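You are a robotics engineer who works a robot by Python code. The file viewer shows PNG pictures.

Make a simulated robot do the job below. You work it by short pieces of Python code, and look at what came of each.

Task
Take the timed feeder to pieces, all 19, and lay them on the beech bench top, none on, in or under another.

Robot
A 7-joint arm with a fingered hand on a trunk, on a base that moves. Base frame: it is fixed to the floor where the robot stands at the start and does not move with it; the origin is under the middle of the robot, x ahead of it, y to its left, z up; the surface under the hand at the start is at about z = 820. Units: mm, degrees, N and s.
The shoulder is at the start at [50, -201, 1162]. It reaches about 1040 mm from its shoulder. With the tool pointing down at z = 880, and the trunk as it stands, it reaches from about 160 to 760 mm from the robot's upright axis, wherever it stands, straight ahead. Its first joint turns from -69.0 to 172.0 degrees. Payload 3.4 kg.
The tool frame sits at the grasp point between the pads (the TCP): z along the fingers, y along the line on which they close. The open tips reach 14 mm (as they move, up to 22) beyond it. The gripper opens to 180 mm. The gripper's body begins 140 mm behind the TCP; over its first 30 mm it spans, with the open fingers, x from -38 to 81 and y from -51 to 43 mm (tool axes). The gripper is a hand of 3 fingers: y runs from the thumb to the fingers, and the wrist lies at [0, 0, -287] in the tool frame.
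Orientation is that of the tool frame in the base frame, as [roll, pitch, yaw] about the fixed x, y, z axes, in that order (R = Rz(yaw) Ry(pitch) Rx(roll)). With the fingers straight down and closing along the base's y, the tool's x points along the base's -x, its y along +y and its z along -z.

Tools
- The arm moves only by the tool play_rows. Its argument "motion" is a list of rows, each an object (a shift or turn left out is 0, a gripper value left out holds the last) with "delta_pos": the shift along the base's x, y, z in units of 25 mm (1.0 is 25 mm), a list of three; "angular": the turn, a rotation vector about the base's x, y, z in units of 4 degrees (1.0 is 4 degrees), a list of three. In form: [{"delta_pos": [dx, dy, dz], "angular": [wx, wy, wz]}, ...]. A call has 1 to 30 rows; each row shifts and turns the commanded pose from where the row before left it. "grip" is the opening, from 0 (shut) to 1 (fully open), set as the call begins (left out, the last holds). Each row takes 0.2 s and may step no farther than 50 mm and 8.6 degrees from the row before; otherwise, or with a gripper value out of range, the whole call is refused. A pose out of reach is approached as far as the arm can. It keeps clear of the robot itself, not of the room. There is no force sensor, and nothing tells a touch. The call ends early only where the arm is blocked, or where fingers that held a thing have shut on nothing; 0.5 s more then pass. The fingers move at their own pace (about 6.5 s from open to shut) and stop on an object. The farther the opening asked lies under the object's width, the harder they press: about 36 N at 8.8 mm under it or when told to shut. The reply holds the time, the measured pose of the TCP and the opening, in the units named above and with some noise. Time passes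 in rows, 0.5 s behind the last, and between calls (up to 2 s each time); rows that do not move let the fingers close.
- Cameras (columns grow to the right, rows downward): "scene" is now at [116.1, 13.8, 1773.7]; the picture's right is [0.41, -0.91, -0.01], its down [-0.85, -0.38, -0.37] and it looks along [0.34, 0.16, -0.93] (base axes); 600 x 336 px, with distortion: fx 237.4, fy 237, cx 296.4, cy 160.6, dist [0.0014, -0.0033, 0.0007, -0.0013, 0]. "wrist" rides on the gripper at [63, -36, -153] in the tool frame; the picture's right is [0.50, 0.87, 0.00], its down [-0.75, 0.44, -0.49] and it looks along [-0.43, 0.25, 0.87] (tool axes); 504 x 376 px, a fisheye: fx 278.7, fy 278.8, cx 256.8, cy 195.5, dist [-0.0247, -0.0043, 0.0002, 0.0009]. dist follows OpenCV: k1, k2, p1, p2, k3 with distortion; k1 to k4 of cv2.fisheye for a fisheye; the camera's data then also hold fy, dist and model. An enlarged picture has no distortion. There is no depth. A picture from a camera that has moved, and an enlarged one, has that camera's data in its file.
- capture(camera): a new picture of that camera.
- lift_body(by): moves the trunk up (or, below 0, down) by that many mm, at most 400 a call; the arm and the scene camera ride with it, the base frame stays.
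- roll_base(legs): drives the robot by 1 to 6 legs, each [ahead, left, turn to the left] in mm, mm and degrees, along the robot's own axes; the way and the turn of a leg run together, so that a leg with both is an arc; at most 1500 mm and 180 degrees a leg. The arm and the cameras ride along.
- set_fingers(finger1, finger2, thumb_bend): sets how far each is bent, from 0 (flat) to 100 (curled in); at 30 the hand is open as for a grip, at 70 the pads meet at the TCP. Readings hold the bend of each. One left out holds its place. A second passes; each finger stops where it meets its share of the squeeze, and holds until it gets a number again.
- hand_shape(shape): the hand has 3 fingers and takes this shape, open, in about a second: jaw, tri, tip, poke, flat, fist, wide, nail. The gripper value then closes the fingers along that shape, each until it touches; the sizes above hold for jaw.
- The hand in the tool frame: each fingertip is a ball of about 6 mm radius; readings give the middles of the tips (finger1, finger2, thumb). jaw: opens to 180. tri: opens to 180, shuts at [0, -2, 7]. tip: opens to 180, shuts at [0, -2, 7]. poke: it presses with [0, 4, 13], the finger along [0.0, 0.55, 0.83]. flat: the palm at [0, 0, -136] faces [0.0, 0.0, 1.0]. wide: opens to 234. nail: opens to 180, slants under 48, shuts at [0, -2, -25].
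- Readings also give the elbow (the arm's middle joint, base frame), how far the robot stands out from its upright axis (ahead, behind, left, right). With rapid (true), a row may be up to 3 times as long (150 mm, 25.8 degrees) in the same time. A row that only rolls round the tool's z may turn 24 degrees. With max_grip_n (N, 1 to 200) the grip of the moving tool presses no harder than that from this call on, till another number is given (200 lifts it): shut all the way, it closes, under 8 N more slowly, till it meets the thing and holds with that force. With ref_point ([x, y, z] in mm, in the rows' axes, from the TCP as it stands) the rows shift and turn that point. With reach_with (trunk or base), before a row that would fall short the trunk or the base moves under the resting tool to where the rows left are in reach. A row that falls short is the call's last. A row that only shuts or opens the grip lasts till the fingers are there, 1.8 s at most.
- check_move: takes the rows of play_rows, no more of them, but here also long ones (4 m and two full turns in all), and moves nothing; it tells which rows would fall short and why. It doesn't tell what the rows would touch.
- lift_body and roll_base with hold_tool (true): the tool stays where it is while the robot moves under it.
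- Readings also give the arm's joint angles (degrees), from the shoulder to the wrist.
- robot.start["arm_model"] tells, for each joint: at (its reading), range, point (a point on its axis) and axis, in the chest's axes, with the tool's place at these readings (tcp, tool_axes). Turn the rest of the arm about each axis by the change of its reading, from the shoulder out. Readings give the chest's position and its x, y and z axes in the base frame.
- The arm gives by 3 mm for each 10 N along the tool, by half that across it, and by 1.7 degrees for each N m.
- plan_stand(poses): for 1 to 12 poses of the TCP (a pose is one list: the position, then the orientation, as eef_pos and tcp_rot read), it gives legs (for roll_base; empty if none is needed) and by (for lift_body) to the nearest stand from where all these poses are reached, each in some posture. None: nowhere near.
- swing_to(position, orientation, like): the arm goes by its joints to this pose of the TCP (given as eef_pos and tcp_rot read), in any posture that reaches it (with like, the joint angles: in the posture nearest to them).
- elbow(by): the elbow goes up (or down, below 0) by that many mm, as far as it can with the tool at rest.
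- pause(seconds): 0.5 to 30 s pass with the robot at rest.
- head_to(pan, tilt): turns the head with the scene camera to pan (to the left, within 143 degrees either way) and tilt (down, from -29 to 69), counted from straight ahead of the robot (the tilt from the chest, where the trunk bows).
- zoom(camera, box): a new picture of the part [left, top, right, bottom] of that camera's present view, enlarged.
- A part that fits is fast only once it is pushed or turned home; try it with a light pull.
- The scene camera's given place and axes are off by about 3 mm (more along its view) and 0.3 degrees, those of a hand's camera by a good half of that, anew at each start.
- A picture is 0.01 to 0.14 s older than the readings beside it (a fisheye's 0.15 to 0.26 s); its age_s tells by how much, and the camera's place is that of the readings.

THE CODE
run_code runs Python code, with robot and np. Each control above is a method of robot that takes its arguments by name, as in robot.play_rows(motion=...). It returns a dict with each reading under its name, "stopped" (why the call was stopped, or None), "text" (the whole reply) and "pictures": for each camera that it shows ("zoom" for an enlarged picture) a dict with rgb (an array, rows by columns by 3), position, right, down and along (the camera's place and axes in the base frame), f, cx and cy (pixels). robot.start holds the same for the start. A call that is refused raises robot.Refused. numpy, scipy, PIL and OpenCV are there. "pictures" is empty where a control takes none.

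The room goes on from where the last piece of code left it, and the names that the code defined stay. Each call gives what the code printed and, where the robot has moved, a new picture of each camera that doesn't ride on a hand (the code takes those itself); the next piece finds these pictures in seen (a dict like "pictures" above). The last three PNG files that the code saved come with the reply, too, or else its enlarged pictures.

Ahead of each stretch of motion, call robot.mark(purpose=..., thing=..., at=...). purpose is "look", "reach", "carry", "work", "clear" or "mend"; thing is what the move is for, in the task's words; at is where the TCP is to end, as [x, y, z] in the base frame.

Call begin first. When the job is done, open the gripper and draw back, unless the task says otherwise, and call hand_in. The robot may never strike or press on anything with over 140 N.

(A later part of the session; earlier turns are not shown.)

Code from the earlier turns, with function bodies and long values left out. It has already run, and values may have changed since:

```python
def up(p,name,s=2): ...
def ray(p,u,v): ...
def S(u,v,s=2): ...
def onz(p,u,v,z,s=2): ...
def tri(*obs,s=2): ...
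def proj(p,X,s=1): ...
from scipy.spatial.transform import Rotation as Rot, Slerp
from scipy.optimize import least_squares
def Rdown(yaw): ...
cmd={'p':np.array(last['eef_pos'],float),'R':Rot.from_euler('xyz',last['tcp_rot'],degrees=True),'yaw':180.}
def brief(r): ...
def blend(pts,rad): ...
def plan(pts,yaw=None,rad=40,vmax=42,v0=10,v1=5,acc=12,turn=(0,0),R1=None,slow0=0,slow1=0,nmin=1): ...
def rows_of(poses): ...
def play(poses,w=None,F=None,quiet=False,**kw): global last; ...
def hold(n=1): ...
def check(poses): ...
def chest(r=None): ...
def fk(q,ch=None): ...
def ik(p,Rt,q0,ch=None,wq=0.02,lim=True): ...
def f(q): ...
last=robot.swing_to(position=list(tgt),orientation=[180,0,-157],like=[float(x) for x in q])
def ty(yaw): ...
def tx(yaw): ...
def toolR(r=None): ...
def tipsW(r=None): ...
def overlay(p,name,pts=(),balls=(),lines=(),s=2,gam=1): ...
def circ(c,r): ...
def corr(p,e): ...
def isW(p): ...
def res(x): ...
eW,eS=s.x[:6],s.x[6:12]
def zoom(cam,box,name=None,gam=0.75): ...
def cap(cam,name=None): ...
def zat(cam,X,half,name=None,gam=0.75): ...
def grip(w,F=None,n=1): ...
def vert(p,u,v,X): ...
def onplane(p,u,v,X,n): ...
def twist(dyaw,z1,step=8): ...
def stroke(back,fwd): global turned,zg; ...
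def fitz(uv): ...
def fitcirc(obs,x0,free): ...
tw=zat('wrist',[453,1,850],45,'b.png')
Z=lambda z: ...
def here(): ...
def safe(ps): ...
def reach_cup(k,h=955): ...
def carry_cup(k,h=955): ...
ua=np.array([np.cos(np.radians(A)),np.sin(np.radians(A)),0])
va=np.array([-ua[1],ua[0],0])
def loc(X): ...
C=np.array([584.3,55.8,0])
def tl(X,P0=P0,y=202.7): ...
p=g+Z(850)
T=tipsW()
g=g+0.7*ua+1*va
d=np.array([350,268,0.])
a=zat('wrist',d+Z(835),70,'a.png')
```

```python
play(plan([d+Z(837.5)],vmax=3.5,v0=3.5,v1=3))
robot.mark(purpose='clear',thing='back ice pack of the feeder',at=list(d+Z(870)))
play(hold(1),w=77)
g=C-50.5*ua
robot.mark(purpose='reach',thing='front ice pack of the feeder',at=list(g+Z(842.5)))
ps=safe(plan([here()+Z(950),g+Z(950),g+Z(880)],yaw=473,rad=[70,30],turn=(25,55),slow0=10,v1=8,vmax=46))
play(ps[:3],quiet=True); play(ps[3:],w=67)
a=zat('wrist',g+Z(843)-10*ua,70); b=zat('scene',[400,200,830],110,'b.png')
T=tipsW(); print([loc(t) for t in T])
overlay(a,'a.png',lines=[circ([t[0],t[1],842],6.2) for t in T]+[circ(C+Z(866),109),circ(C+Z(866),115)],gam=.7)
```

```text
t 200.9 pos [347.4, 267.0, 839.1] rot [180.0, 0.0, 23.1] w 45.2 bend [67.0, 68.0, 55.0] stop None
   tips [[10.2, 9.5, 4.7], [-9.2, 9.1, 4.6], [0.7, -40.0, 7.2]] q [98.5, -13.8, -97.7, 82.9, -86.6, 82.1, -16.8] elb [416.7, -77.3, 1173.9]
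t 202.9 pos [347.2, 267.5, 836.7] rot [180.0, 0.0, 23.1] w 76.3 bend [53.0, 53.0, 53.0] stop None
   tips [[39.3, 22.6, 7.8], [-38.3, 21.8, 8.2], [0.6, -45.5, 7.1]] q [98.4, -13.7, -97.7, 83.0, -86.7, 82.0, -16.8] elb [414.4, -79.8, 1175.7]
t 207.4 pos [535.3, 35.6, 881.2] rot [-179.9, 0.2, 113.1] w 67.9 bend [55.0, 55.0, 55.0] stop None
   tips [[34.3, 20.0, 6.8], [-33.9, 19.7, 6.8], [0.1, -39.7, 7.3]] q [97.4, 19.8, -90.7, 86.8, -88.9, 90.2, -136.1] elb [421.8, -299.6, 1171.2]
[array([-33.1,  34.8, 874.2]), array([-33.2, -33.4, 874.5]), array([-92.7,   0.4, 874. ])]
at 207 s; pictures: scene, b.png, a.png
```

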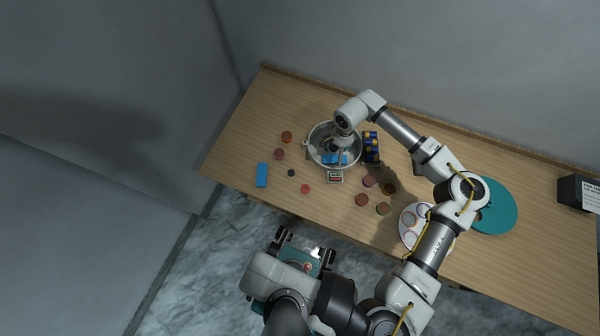

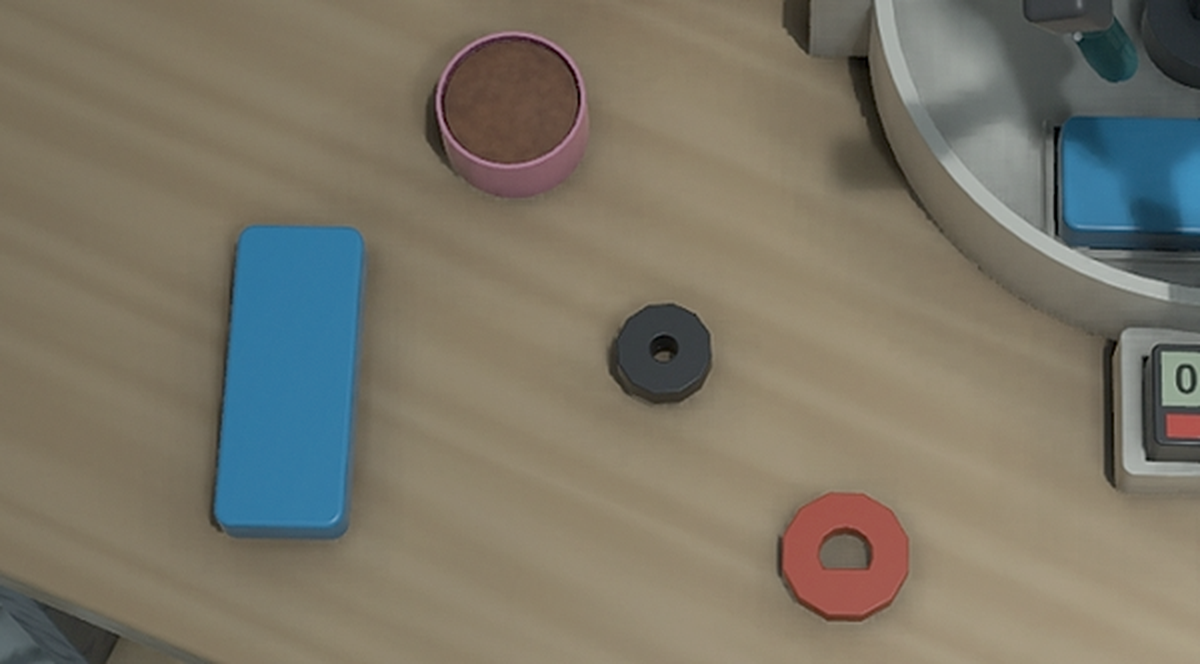

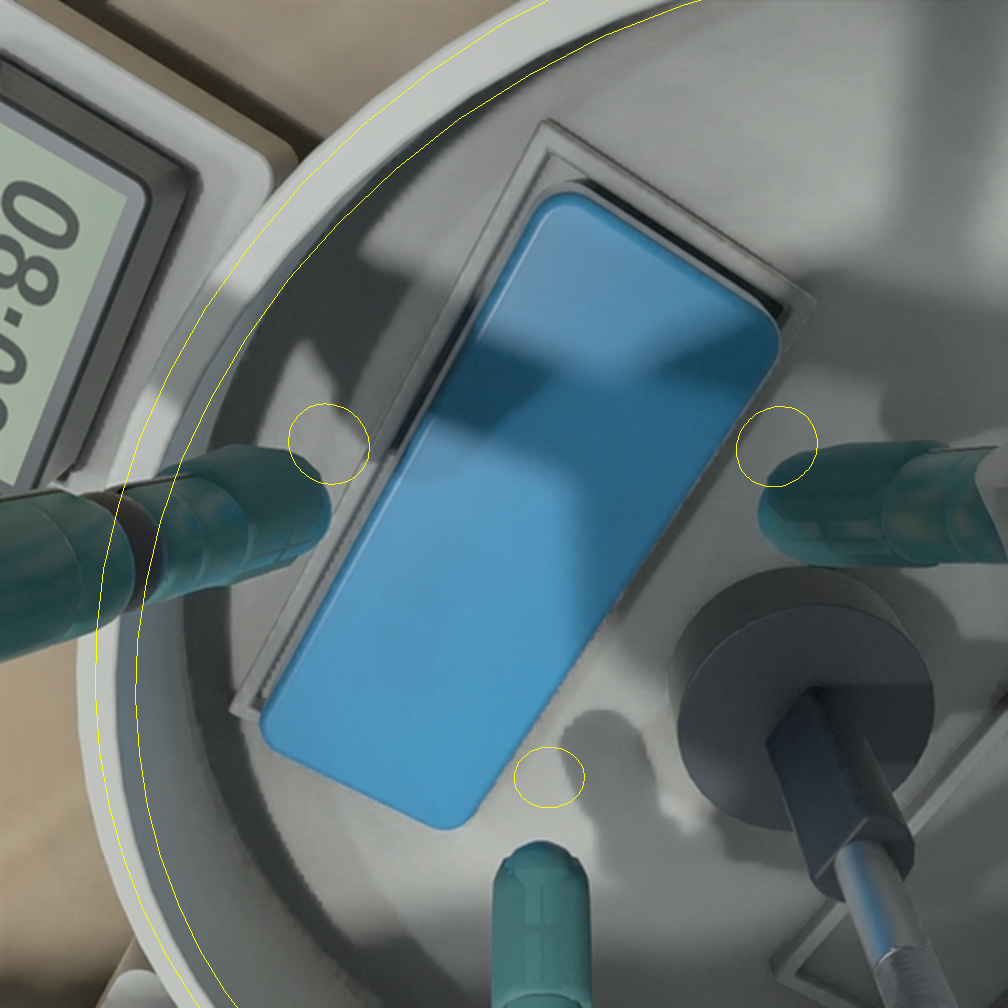

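```python
g=g+1.2*ua
play(plan([g+Z(842.5)],v1=4,vmax=14,slow1=8))
assert last['eef_pos'][2]<846.5
grip(0,F=12)
a=zat('wrist',g+Z(843)-10*ua,70,'a.png')
assert 40<last['grip_width']<56
d=np.array([350,-35,0.])
robot.mark(purpose='carry',thing='front ice pack of the feeder',at=list(d+Z(837.5)))
play(safe(plan([g+Z(930),d+Z(925),d+Z(837.5)],yaw=428,rad=[32,55],turn=(75,20),v0=6,slow0=10,vmax=34,acc=8,slow1=8,v1=3.5)))
b=zat('wrist',d+Z(835),70,'b.png'); t3=zat('wrist',C-145*ua+Z(850),50,'c.png')
```

```text
t 208.8 pos [537.4, 36.5, 843.1] rot [-179.9, 0.2, 113.1] w 67.9 bend [55.0, 55.0, 55.0] stop None
   tips [[34.3, 20.0, 6.8], [-33.9, 19.7, 6.8], [0.1, -39.7, 7.3]] q [94.5, 19.6, -92.2, 86.2, -91.4, 87.5, -136.5] elb [423.1, -297.9, 1151.6]
t 211.9 pos [538.9, 37.0, 845.0] rot [179.8, 0.1, 113.0] w 49.4 bend [63.0, 63.0, 56.0] stop None
   tips [[16.3, 16.1, 7.1], [-18.6, 15.9, 6.0], [0.6, -34.6, 6.2]] q [94.5, 19.7, -92.1, 86.2, -91.4, 87.3, -136.5] elb [423.7, -298.7, 1153.6]
t 215.8 pos [348.1, -37.1, 837.3] rot [-179.8, 0.0, 68.2] w 48.6 bend [66.0, 65.0, 55.0] stop None
   tips [[12.8, 10.0, 5.3], [-14.5, 9.5, 4.7], [-0.5, -38.9, 6.8]] q [94.9, 33.5, -94.7, 124.9, -93.7, 86.2, -66.5] elb [389.2, -384.0, 1151.4]
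at 216 s; pictures: scene, a.png, b.png, c.png
```

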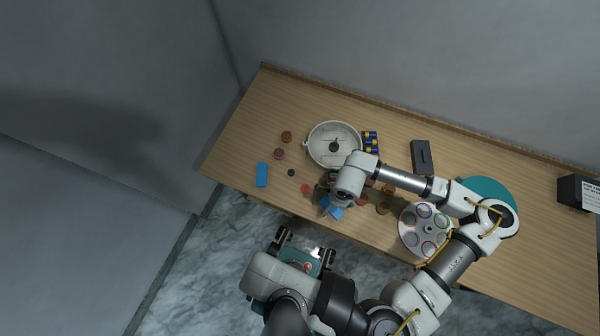

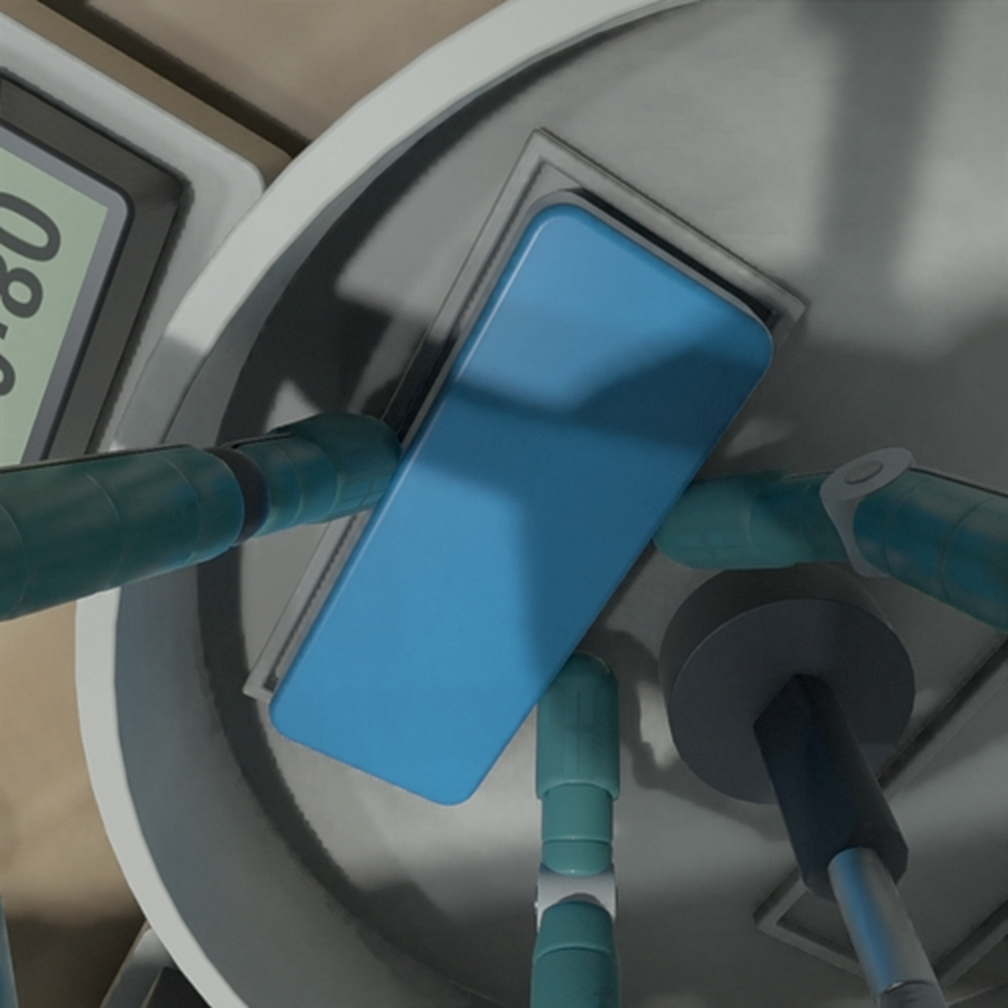

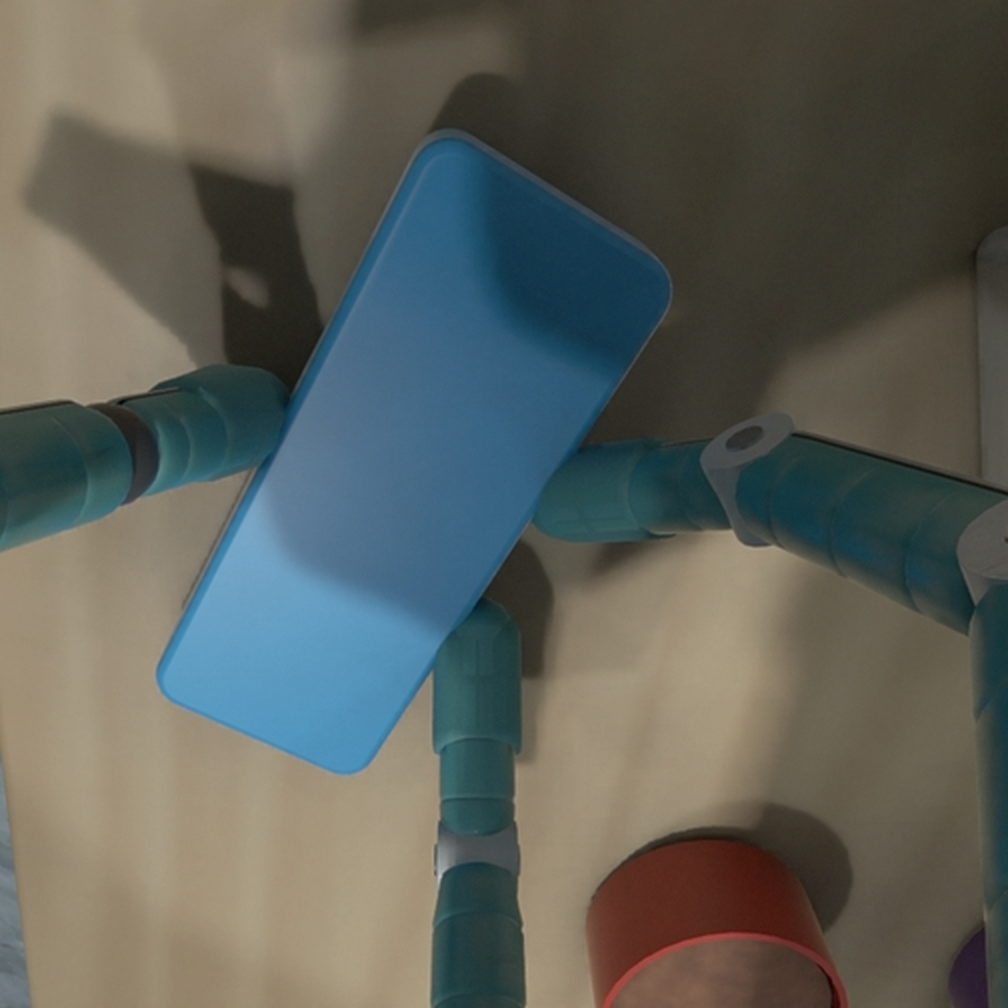

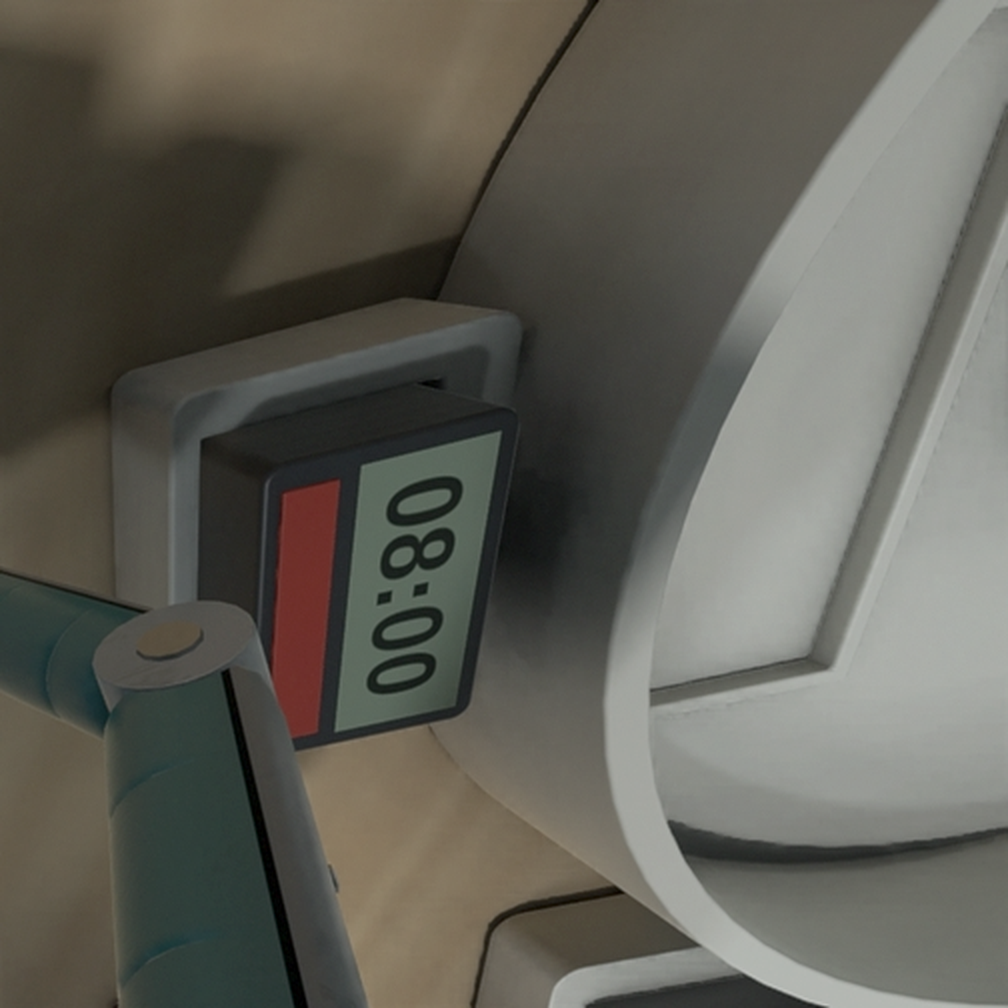

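```python
def fingers(f1,f2,th,quiet=False):
    global last
    last=robot.set_fingers(finger1=f1,finger2=f2,thumb_bend=th)
    if not quiet: brief(last)
robot.mark(purpose='clear',thing='front ice pack of the feeder',at=list(here()+Z(870)))
play(hold(1),w=77,quiet=True)
g=C-158*ua
robot.mark(purpose='reach',thing='timer of the feeder',at=list(g+Z(856.5)))
play(safe(plan([here()+Z(910),g+Z(910),g+Z(890)],yaw=473,rad=[40,18],turn=(25,5),slow0=10,v1=8,vmax=40)))
fingers(54,54,66.5)
a=zat('wrist',C-146*ua+Z(857),55); b=zat('scene',C-146*ua+Z(857),70,'b.png')
T=tipsW(); print([loc(t) for t in T])
overlay(a,'a.png',lines=[circ([t[0],t[1],857.5],6.2) for t in T]+[circ(C+Z(866),109),circ(C+Z(866),115)],gam=.7)
```

```text
t 219.8 pos [436.3, -7.2, 890.8] rot [179.9, -0.1, 113.0] w 77.2 bend [53.0, 53.0, 53.0] stop None
   tips [[37.8, 22.1, 6.3], [-39.2, 21.7, 7.1], [-0.4, -45.4, 6.5]] q [98.2, 29.0, -90.0, 108.5, -87.9, 90.4, -123.5] elb [401.6, -357.3, 1176.2]
t 221.3 pos [436.2, -7.1, 890.6] rot [179.8, -0.1, 113.0] w 37.6 bend [54.0, 54.0, 66.0] stop None
   tips [[37.2, 20.8, 7.6], [-37.0, 21.2, 6.7], [0.0, -15.7, 6.8]] q [98.2, 29.0, -90.0, 108.6, -88.0, 90.3, -123.4] elb [402.5, -358.4, 1176.5]
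[array([-140.1,   36.9,  883.1]), array([-139.6,  -37.3,  883.9]), array([-176.6,   -0.3,  883.7])]
at 221 s; pictures: scene, b.png, a.png
```

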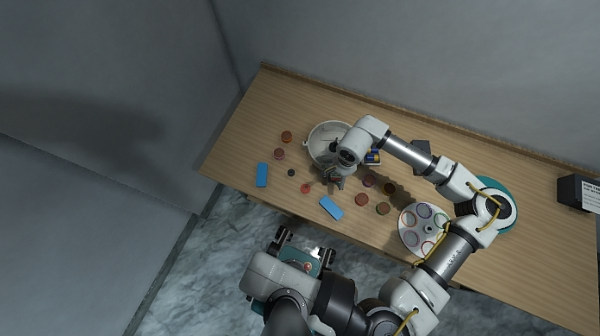

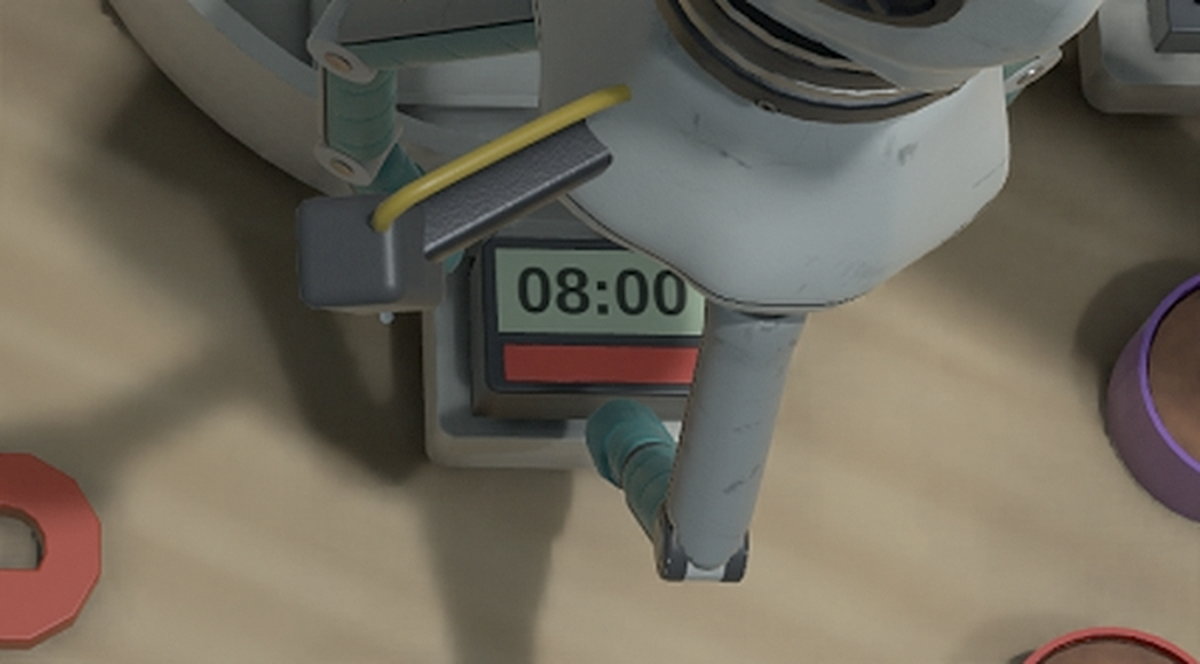

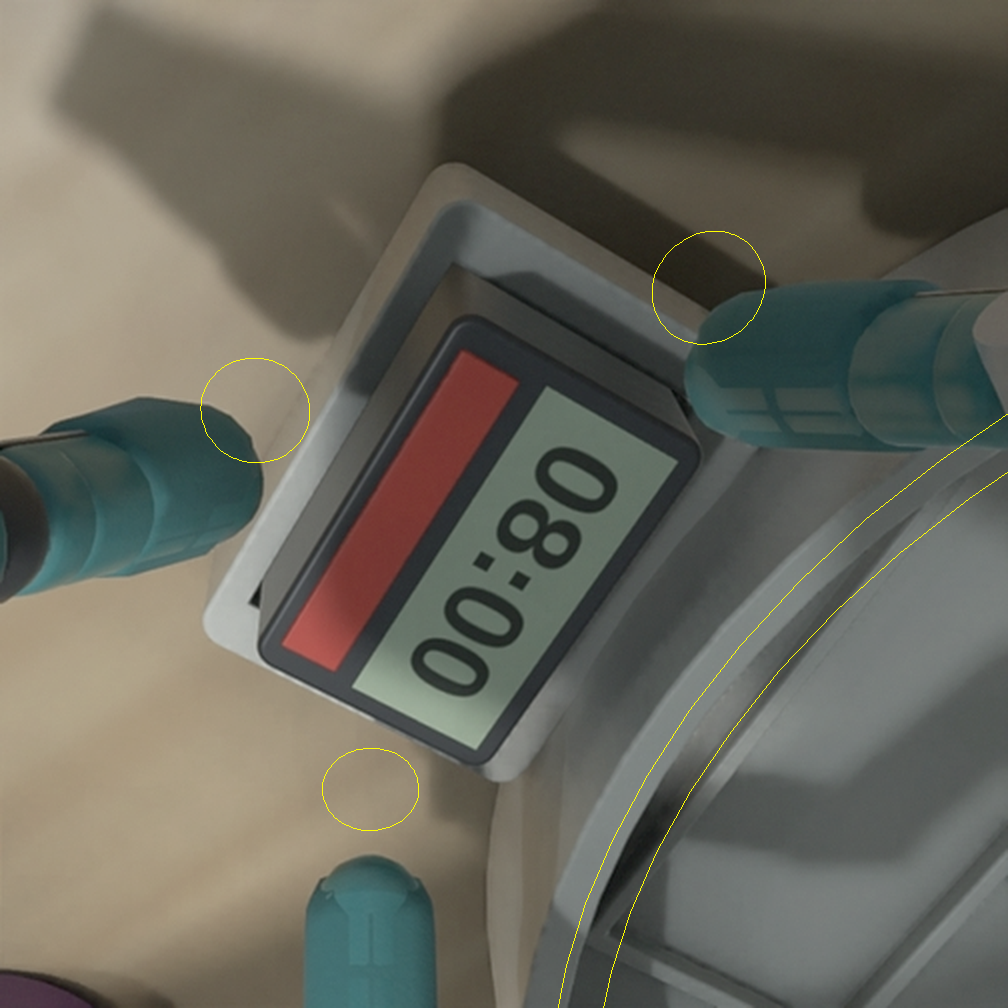

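```python
def tcp_of(p):
    A_=np.array([p['right'],p['down'],p['along']]).T
    return p['position']-A_@eW[:3]-cmd['R'].as_matrix()@np.array([63,-36,-153.])
def rel(p,u,v,z):
    "point on height z, as the commanded pose would have it (free of the reading's noise)"
    q=dict(p); q['position']=p['position']-tcp_of(p)+cmd['p']+Z(.5); return onz(q,u,v,z)
print(tcp_of(a),cmd['p'])
E=[loc(rel(a,*uv,857.5)) for uv in [(590,372),(600,610),(370,718),(355,480)]]; print(E)
uf=E[3][0]; vc=(E[0][1]+E[2][1])/2
g=C+(uf-6.2+10.5)*ua+vc*va; print(loc(g))
play(plan([g+Z(872),g+Z(856)],rad=8,v1=4,vmax=14),F=22)
fingers(66,66,74)
a=zat('wrist',C-146*ua+Z(857),55,'a.png'); b=zat('scene',C-146*ua+Z(857),70,'b.png')
```

```text
[436.8  -8.1 890.4] [438.8  -5.7 890. ]
[array([-143.3,   24.1,  857.5]), array([-125.6,    0.1,  857.5]), array([-142.2,  -26.8,  857.5]), array([-159.8,   -0.4,  857.5])]
[-155.5   -1.4    0. ]
t 222.4 pos [440.0, -7.3, 857.8] rot [179.8, -0.1, 113.0] w 37.0 bend [54.0, 54.0, 66.0] stop None
   tips [[37.2, 20.8, 7.6], [-37.0, 21.2, 6.7], [0.0, -15.7, 6.8]] q [95.4, 29.2, -91.8, 108.4, -91.3, 88.1, -123.7] elb [400.2, -362.1, 1160.0]
t 223.2 pos [437.7, -7.3, 858.9] rot [179.6, 0.0, 113.1] w 26.6 bend [55.0, 55.0, 71.0] stop None
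   tips [[34.4, 18.6, 10.4], [-33.5, 19.7, 9.7], [-0.3, -4.7, 6.4]] q [95.5, 29.1, -91.7, 108.6, -91.2, 88.2, -123.5] elb [403.1, -360.8, 1159.8]
at 223 s; pictures: scene, a.png, b.png
```

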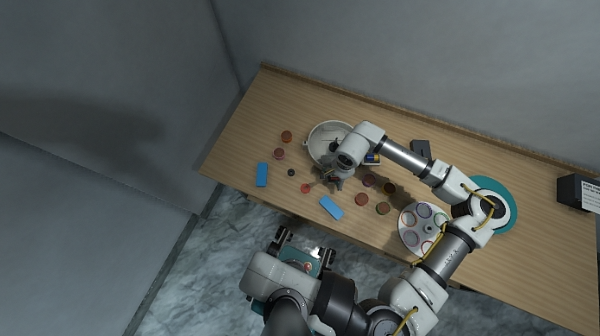

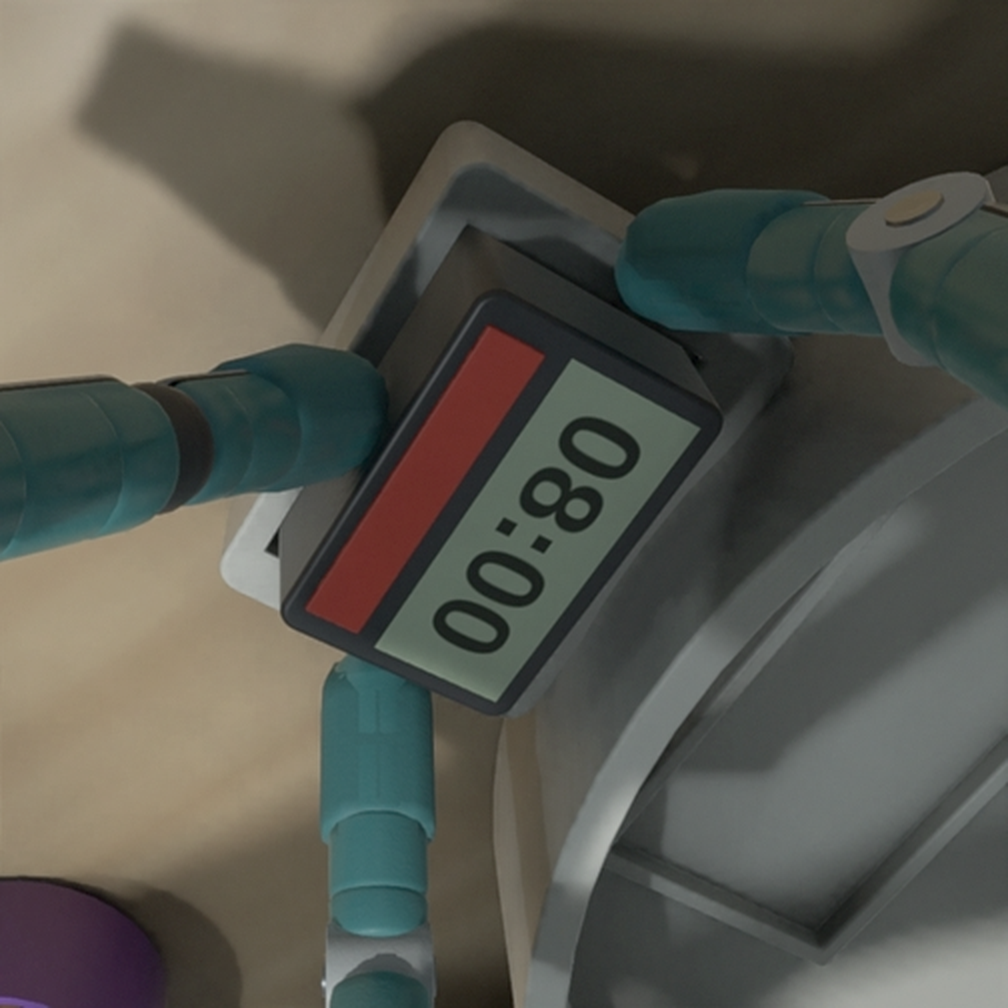

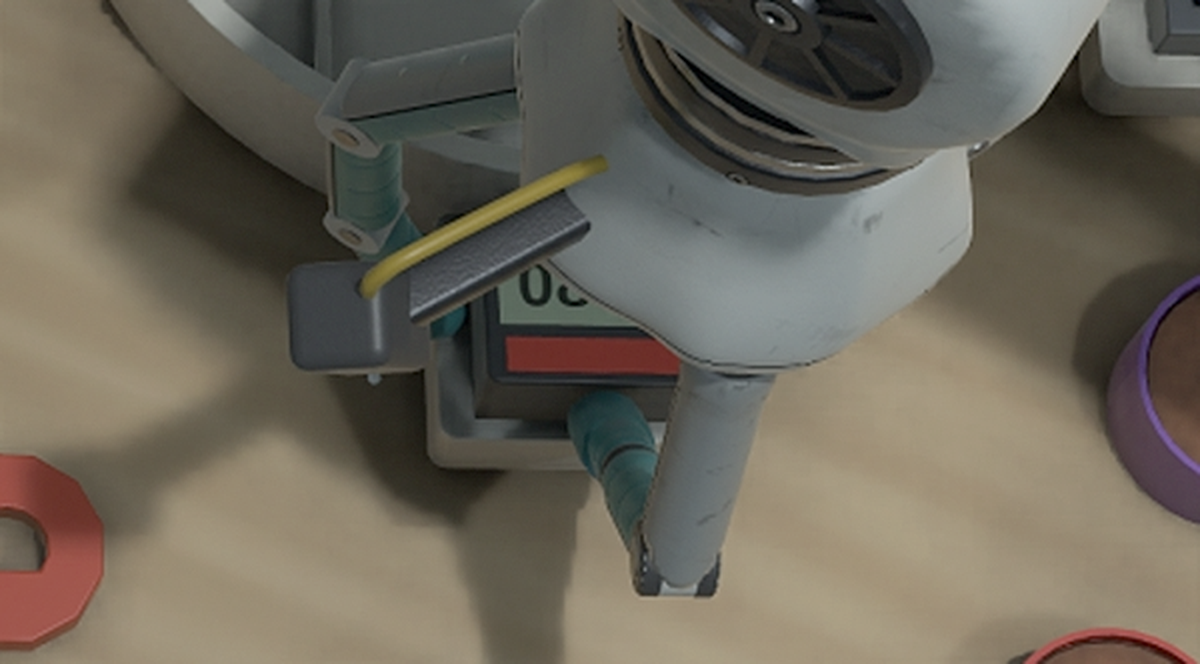

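```python
play([(g+Z(860),cmd['R'],cmd['yaw'])]*2)
if last['fingertips'][0][0]-last['fingertips'][1][0]>63.5: fingers(66,66,74)
a=zat('wrist',C-146*ua+Z(857),55,'a.png'); b=zat('scene',C-146*ua+Z(857),70,'b.png')
```

```text
t 223.7 pos [437.5, -7.6, 859.4] rot [179.8, -0.1, 113.0] w 26.6 bend [55.0, 55.0, 72.0] stop None
   tips [[34.4, 18.6, 10.4], [-33.5, 19.7, 9.7], [-0.6, -3.9, 6.3]] q [95.6, 29.1, -91.6, 108.6, -91.0, 88.4, -123.6] elb [403.1, -360.8, 1159.8]
t 224.6 pos [437.8, -7.0, 860.5] rot [179.9, -0.1, 113.0] w 22.1 bend [55.0, 55.0, 75.0] stop None
   tips [[33.8, 17.7, 9.9], [-33.8, 17.0, 10.9], [-0.5, 4.9, 2.3]] q [95.6, 29.1, -91.6, 108.6, -91.0, 88.4, -123.6] elb [403.1, -360.8, 1159.8]
at 225 s; pictures: scene, a.png, b.png
```

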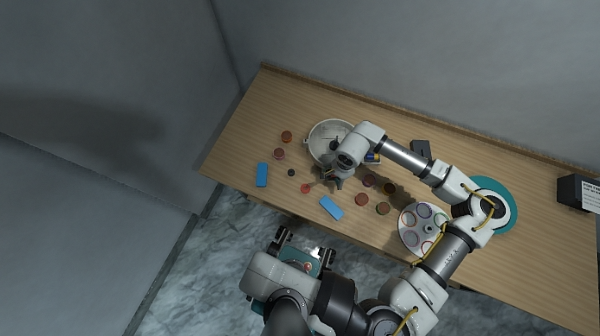

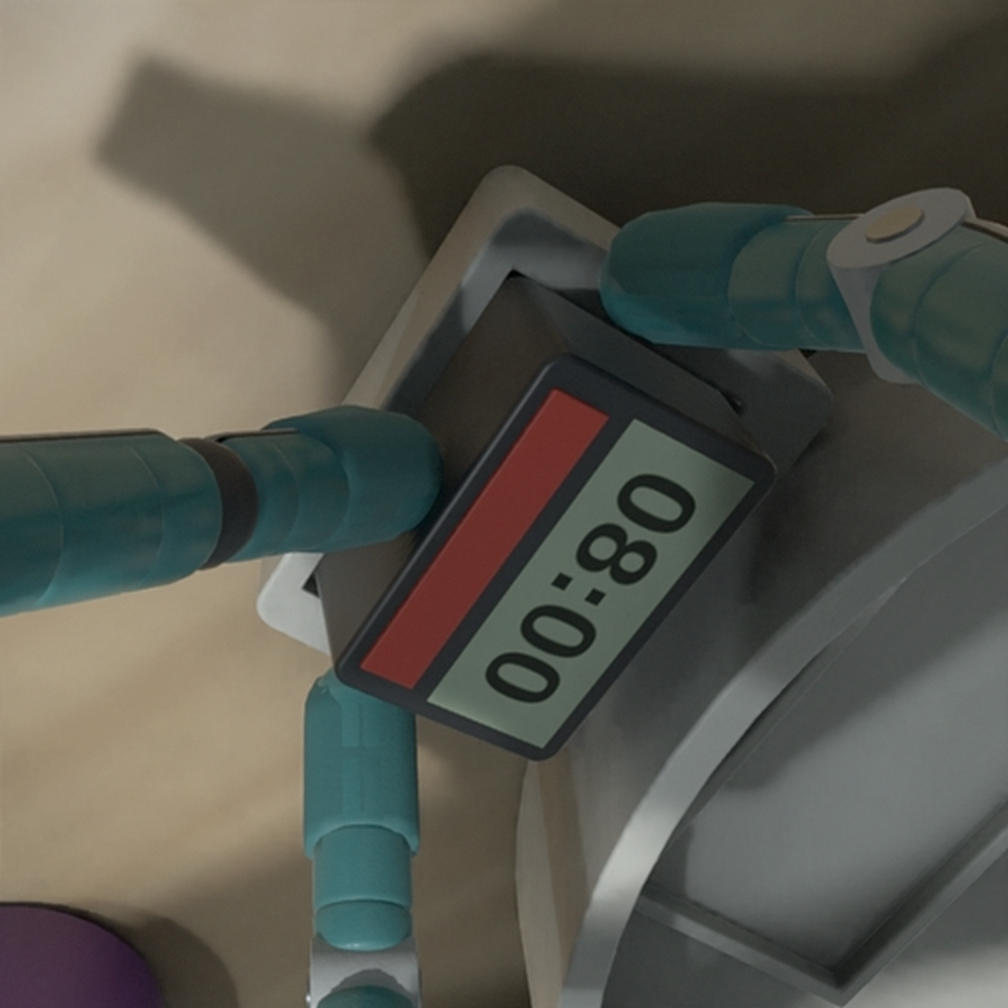

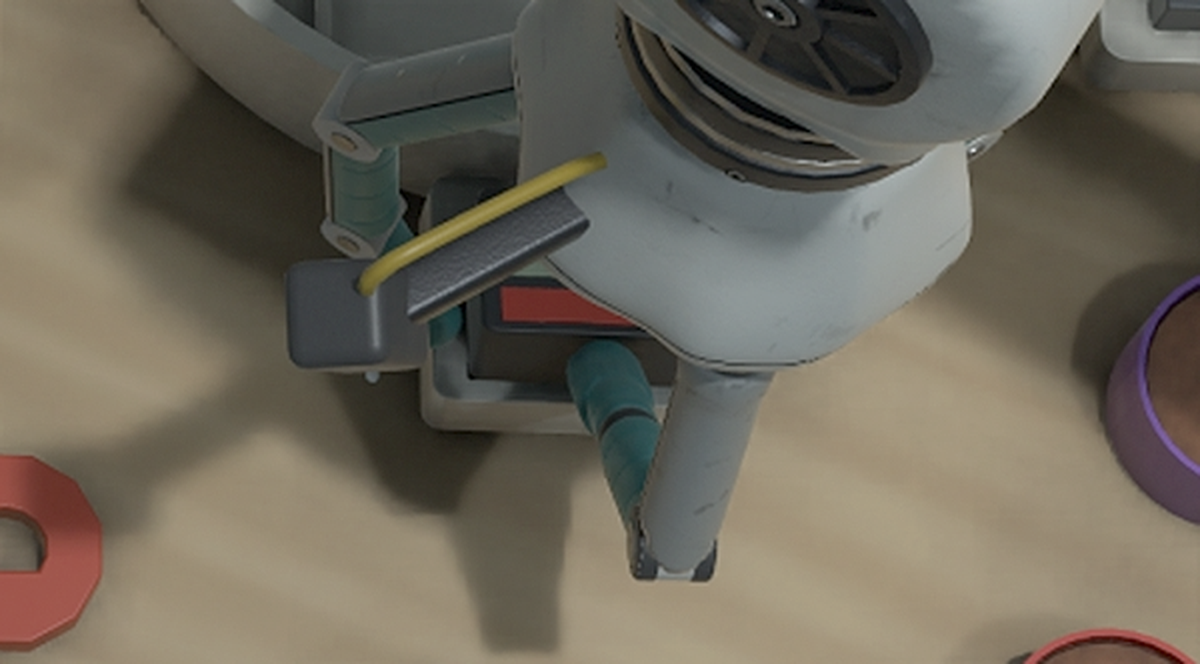

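```python
robot.mark(purpose='mend',thing='timer of the feeder',at=list(cmd['p']))
fingers(54,54,67)
a=zat('wrist',C-140*ua+Z(857),55,'a.png'); b=zat('scene',C+Z(857),130,'b.png'); c=cap('wrist','c.png')
```

```text
t 225.7 pos [438.9, -7.1, 860.3] rot [179.8, -0.2, 112.9] w 35.2 bend [54.0, 54.0, 67.0] stop None
   tips [[36.7, 21.8, 6.9], [-36.6, 21.2, 8.1], [-0.7, -14.4, 7.9]] q [95.6, 29.1, -91.6, 108.4, -91.0, 88.4, -123.7] elb [403.1, -360.8, 1159.8]
at 226 s; pictures: scene, a.png, b.png, c.png
```

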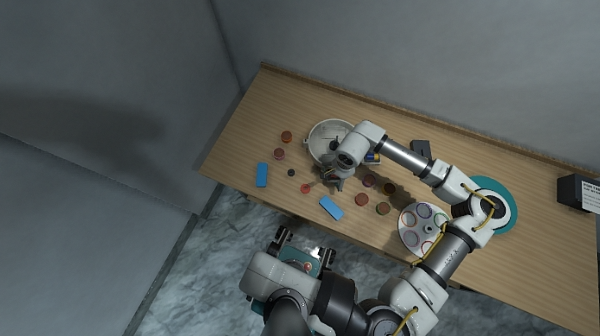

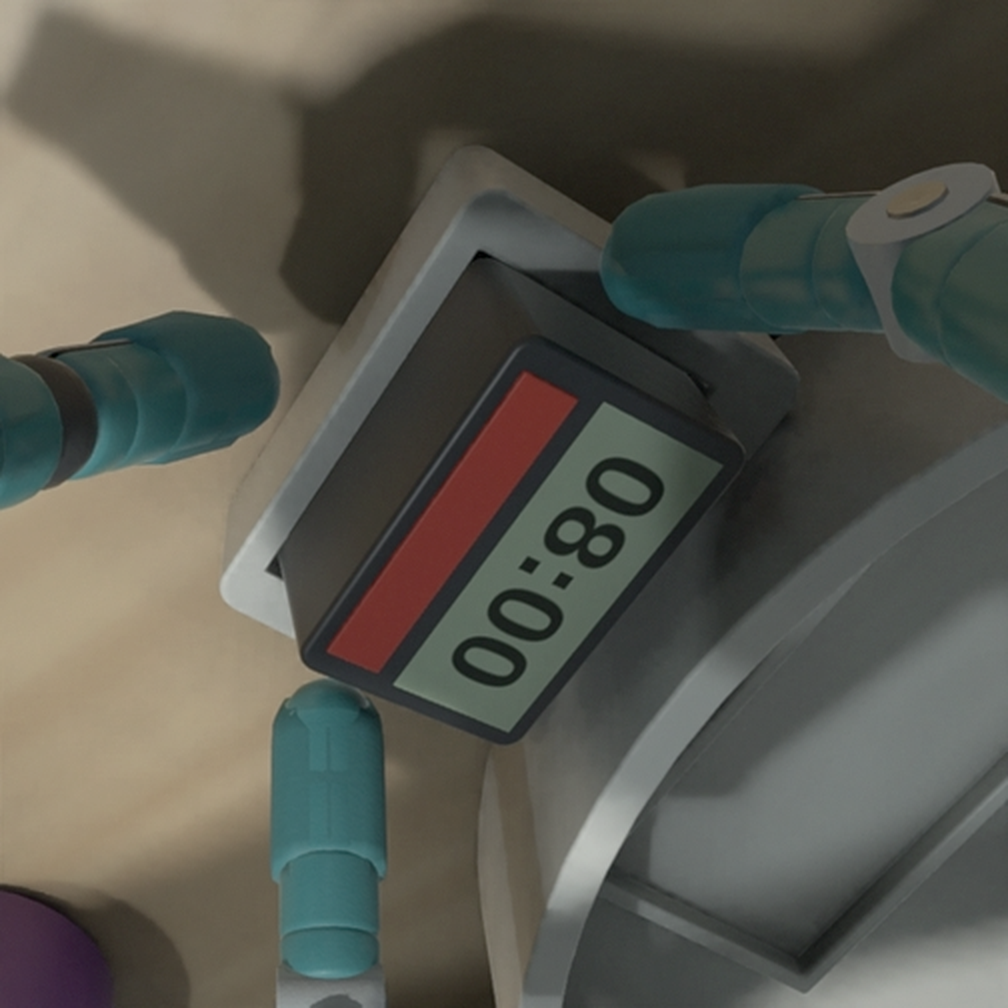

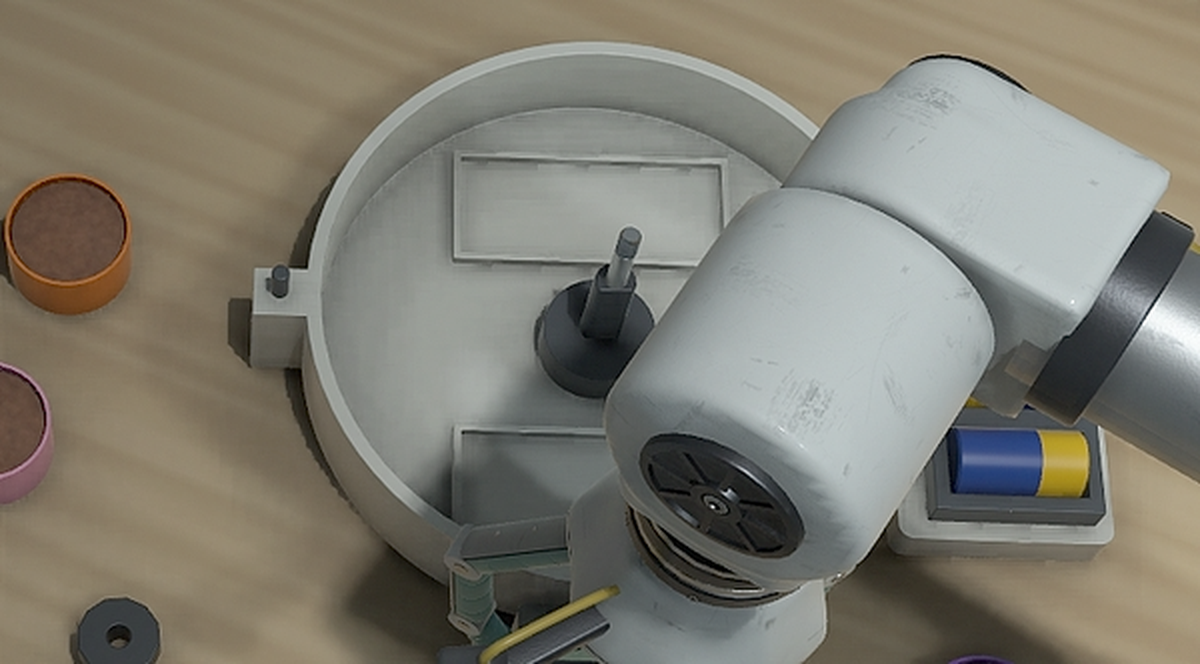

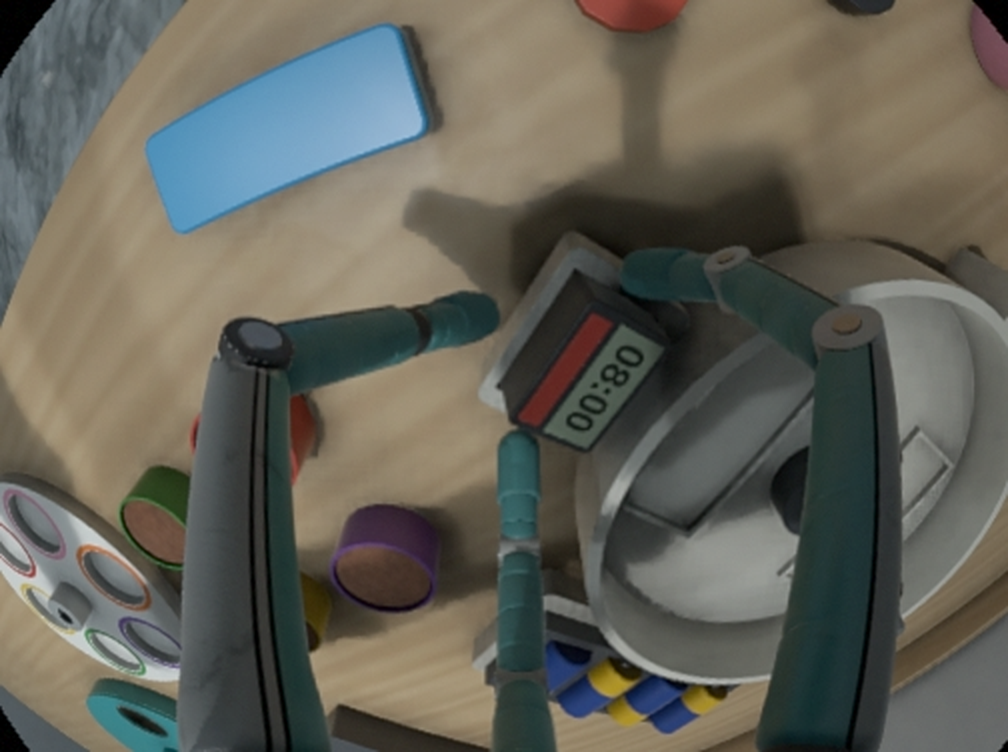

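```python
E=[loc(rel(a,*uv,843)) for uv in [(478,250),(266,572),(716,390)]]; print(E,loc(cmd['p']))
E2=[loc(rel(a,*uv,860)) for uv in [(640,388),(405,707)]]; print(E2)
g=C+(loc(cmd['p'])[0]+12.5)*ua+(E[0][1]+E[1][1]+E2[0][1]+E2[1][1])/4*va
robot.mark(purpose='reach',thing='timer of the feeder',at=list(g+Z(860)))
play(plan([g+Z(860)],v0=6,v1=6,vmax=7))
fingers(58.6,58.6,69.5)
a=zat('wrist',C-134*ua+Z(857),55,'a.png'); b=zat('scene',C-140*ua+Z(857),70,'b.png')
```

```text
[array([-150.6,   24.8,  843. ]), array([-151. ,  -26.1,  843. ]), array([-115. ,   24.8,  843. ])] [-155.5   -1.4  860. ]
[array([-130.4,   24.1,  860. ]), array([-130.4,  -25.9,  860. ])]
t 226.6 pos [449.9, -2.4, 860.4] rot [179.9, -0.2, 113.0] w 35.2 bend [54.0, 54.0, 67.0] stop None
   tips [[36.7, 21.8, 6.9], [-36.0, 20.7, 7.0], [-0.2, -13.4, 6.7]] q [95.6, 28.1, -91.5, 106.1, -90.9, 88.5, -125.1] elb [403.0, -353.1, 1160.0]
t 227.8 pos [449.0, -1.6, 860.1] rot [179.9, -0.2, 112.9] w 24.0 bend [58.0, 58.0, 68.0] stop None
   tips [[30.0, 16.6, 6.6], [-28.7, 16.7, 7.1], [0.2, -8.6, 7.3]] q [95.5, 28.1, -91.5, 106.1, -90.9, 88.5, -125.1] elb [406.4, -354.4, 1160.4]
at 228 s; pictures: scene, a.png, b.png
```

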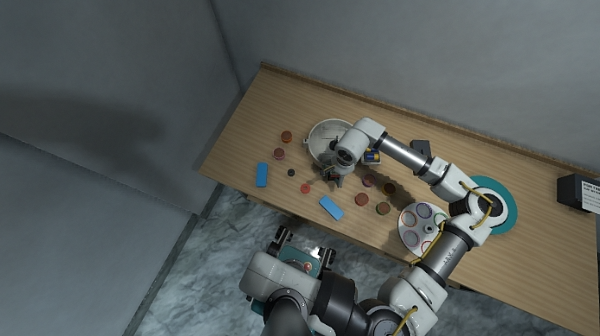

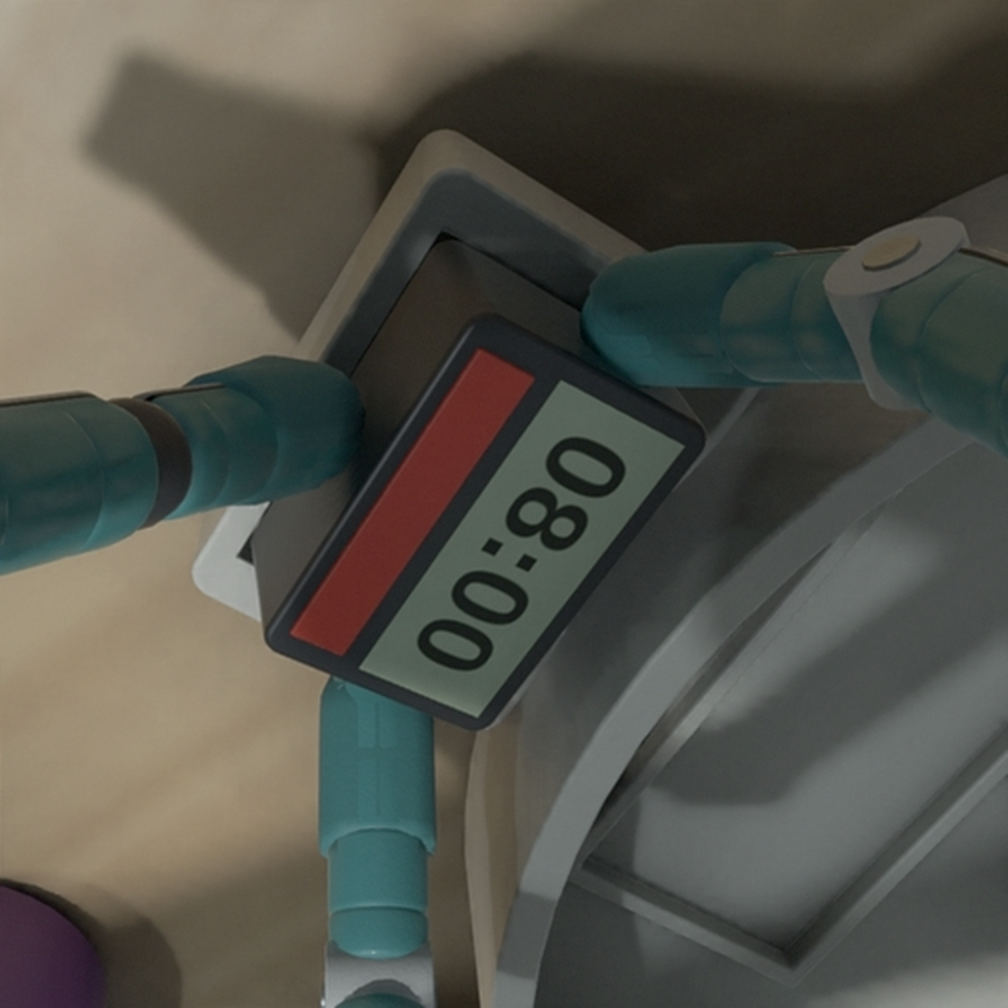

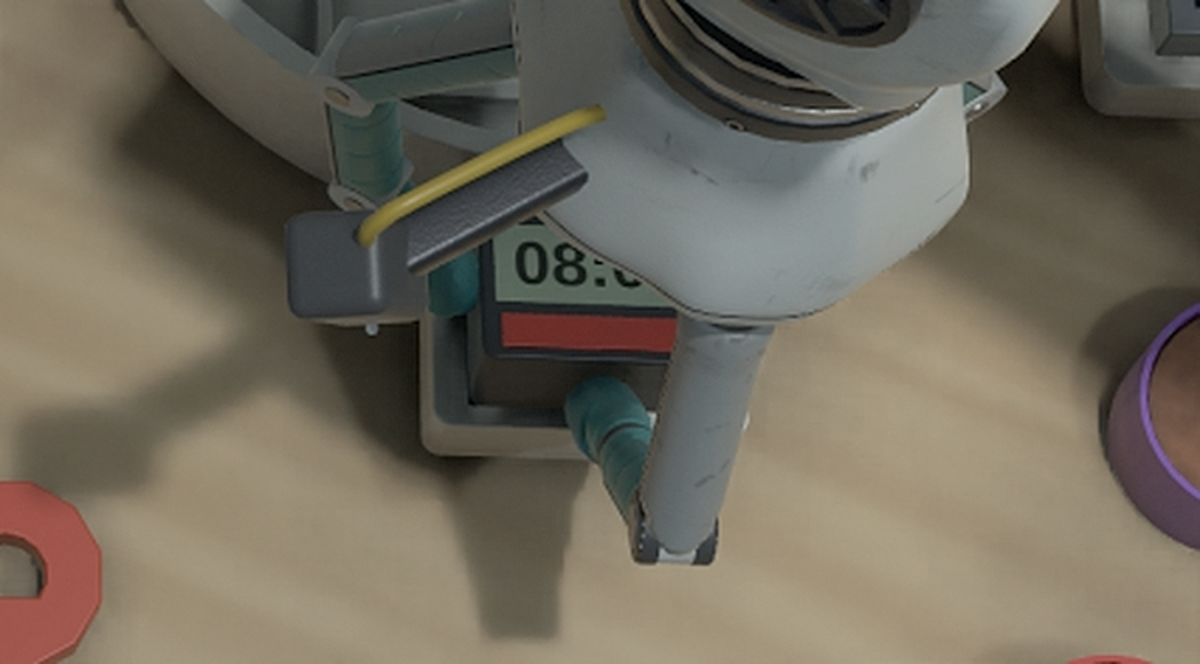

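```python
M=np.array([onz(tw,*uv,858) for uv in [(399,376),(597,376),(505,778),(323,778),(628,388),(541,772),(617,772)]])
Mc=M.mean(0); M0=M-Mc
def pose_fit(p,uv,c0):
    s=least_squares(lambda x:(proj(p,Rot.from_rotvec(x[3:]).apply(M0)+x[:3],2)-np.array(uv)).ravel(),np.r_[c0,0,0,0])
    w=np.degrees(s.x[3:]); print('centre',loc(s.x[:3]),'turn about u,v,z',np.array([w@ua,w@va,w[2]]),np.abs(s.fun).max()); return s.x
x=pose_fit(a,[(476,717),(359,666),(561,380),(685,449),(342,656),(534,376),(478,348)],Mc)
```

```text
centre [-133.3    0.1  857.2] turn about u,v,z [ 0.7  9.8 -0.8] 3.2463390349488463
at 228 s; pictures: none, as the robot has not moved
```

```python
d=np.array([335,-160,0.])
robot.mark(purpose='carry',thing='timer of the feeder',at=list(d+Z(848)))
piv=C-135*ua+Z(842); p0=cmd['p'].copy(); R0=cmd['R']; ps=[]
for f,dz in [(.33,.7),(.66,1.8),(1,4),(1,9),(1,17),(1,28),(1,40)]:
    Q=Rot.from_rotvec(np.radians(-9.5*f)*va); ps.append((piv+Q.apply(p0-piv)+Z(dz),Q*R0,473))
play(safe(ps))
a=zat('wrist',C-134*ua+Z(890),55,'a.png'); b=zat('scene',C-140*ua+Z(870),70,'b.png')
```

```text
t 229.8 pos [449.0, -3.3, 899.3] rot [170.4, 0.0, 113.2] w 23.7 bend [58.0, 58.0, 69.0] stop None
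   tips [[29.2, 16.2, 7.1], [-28.7, 16.7, 7.1], [0.2, -8.6, 7.3]] q [99.9, 31.6, -89.5, 115.1, -94.3, 86.4, -119.3] elb [394.4, -378.1, 1186.4]
at 230 s; pictures: scene, a.png, b.png
```

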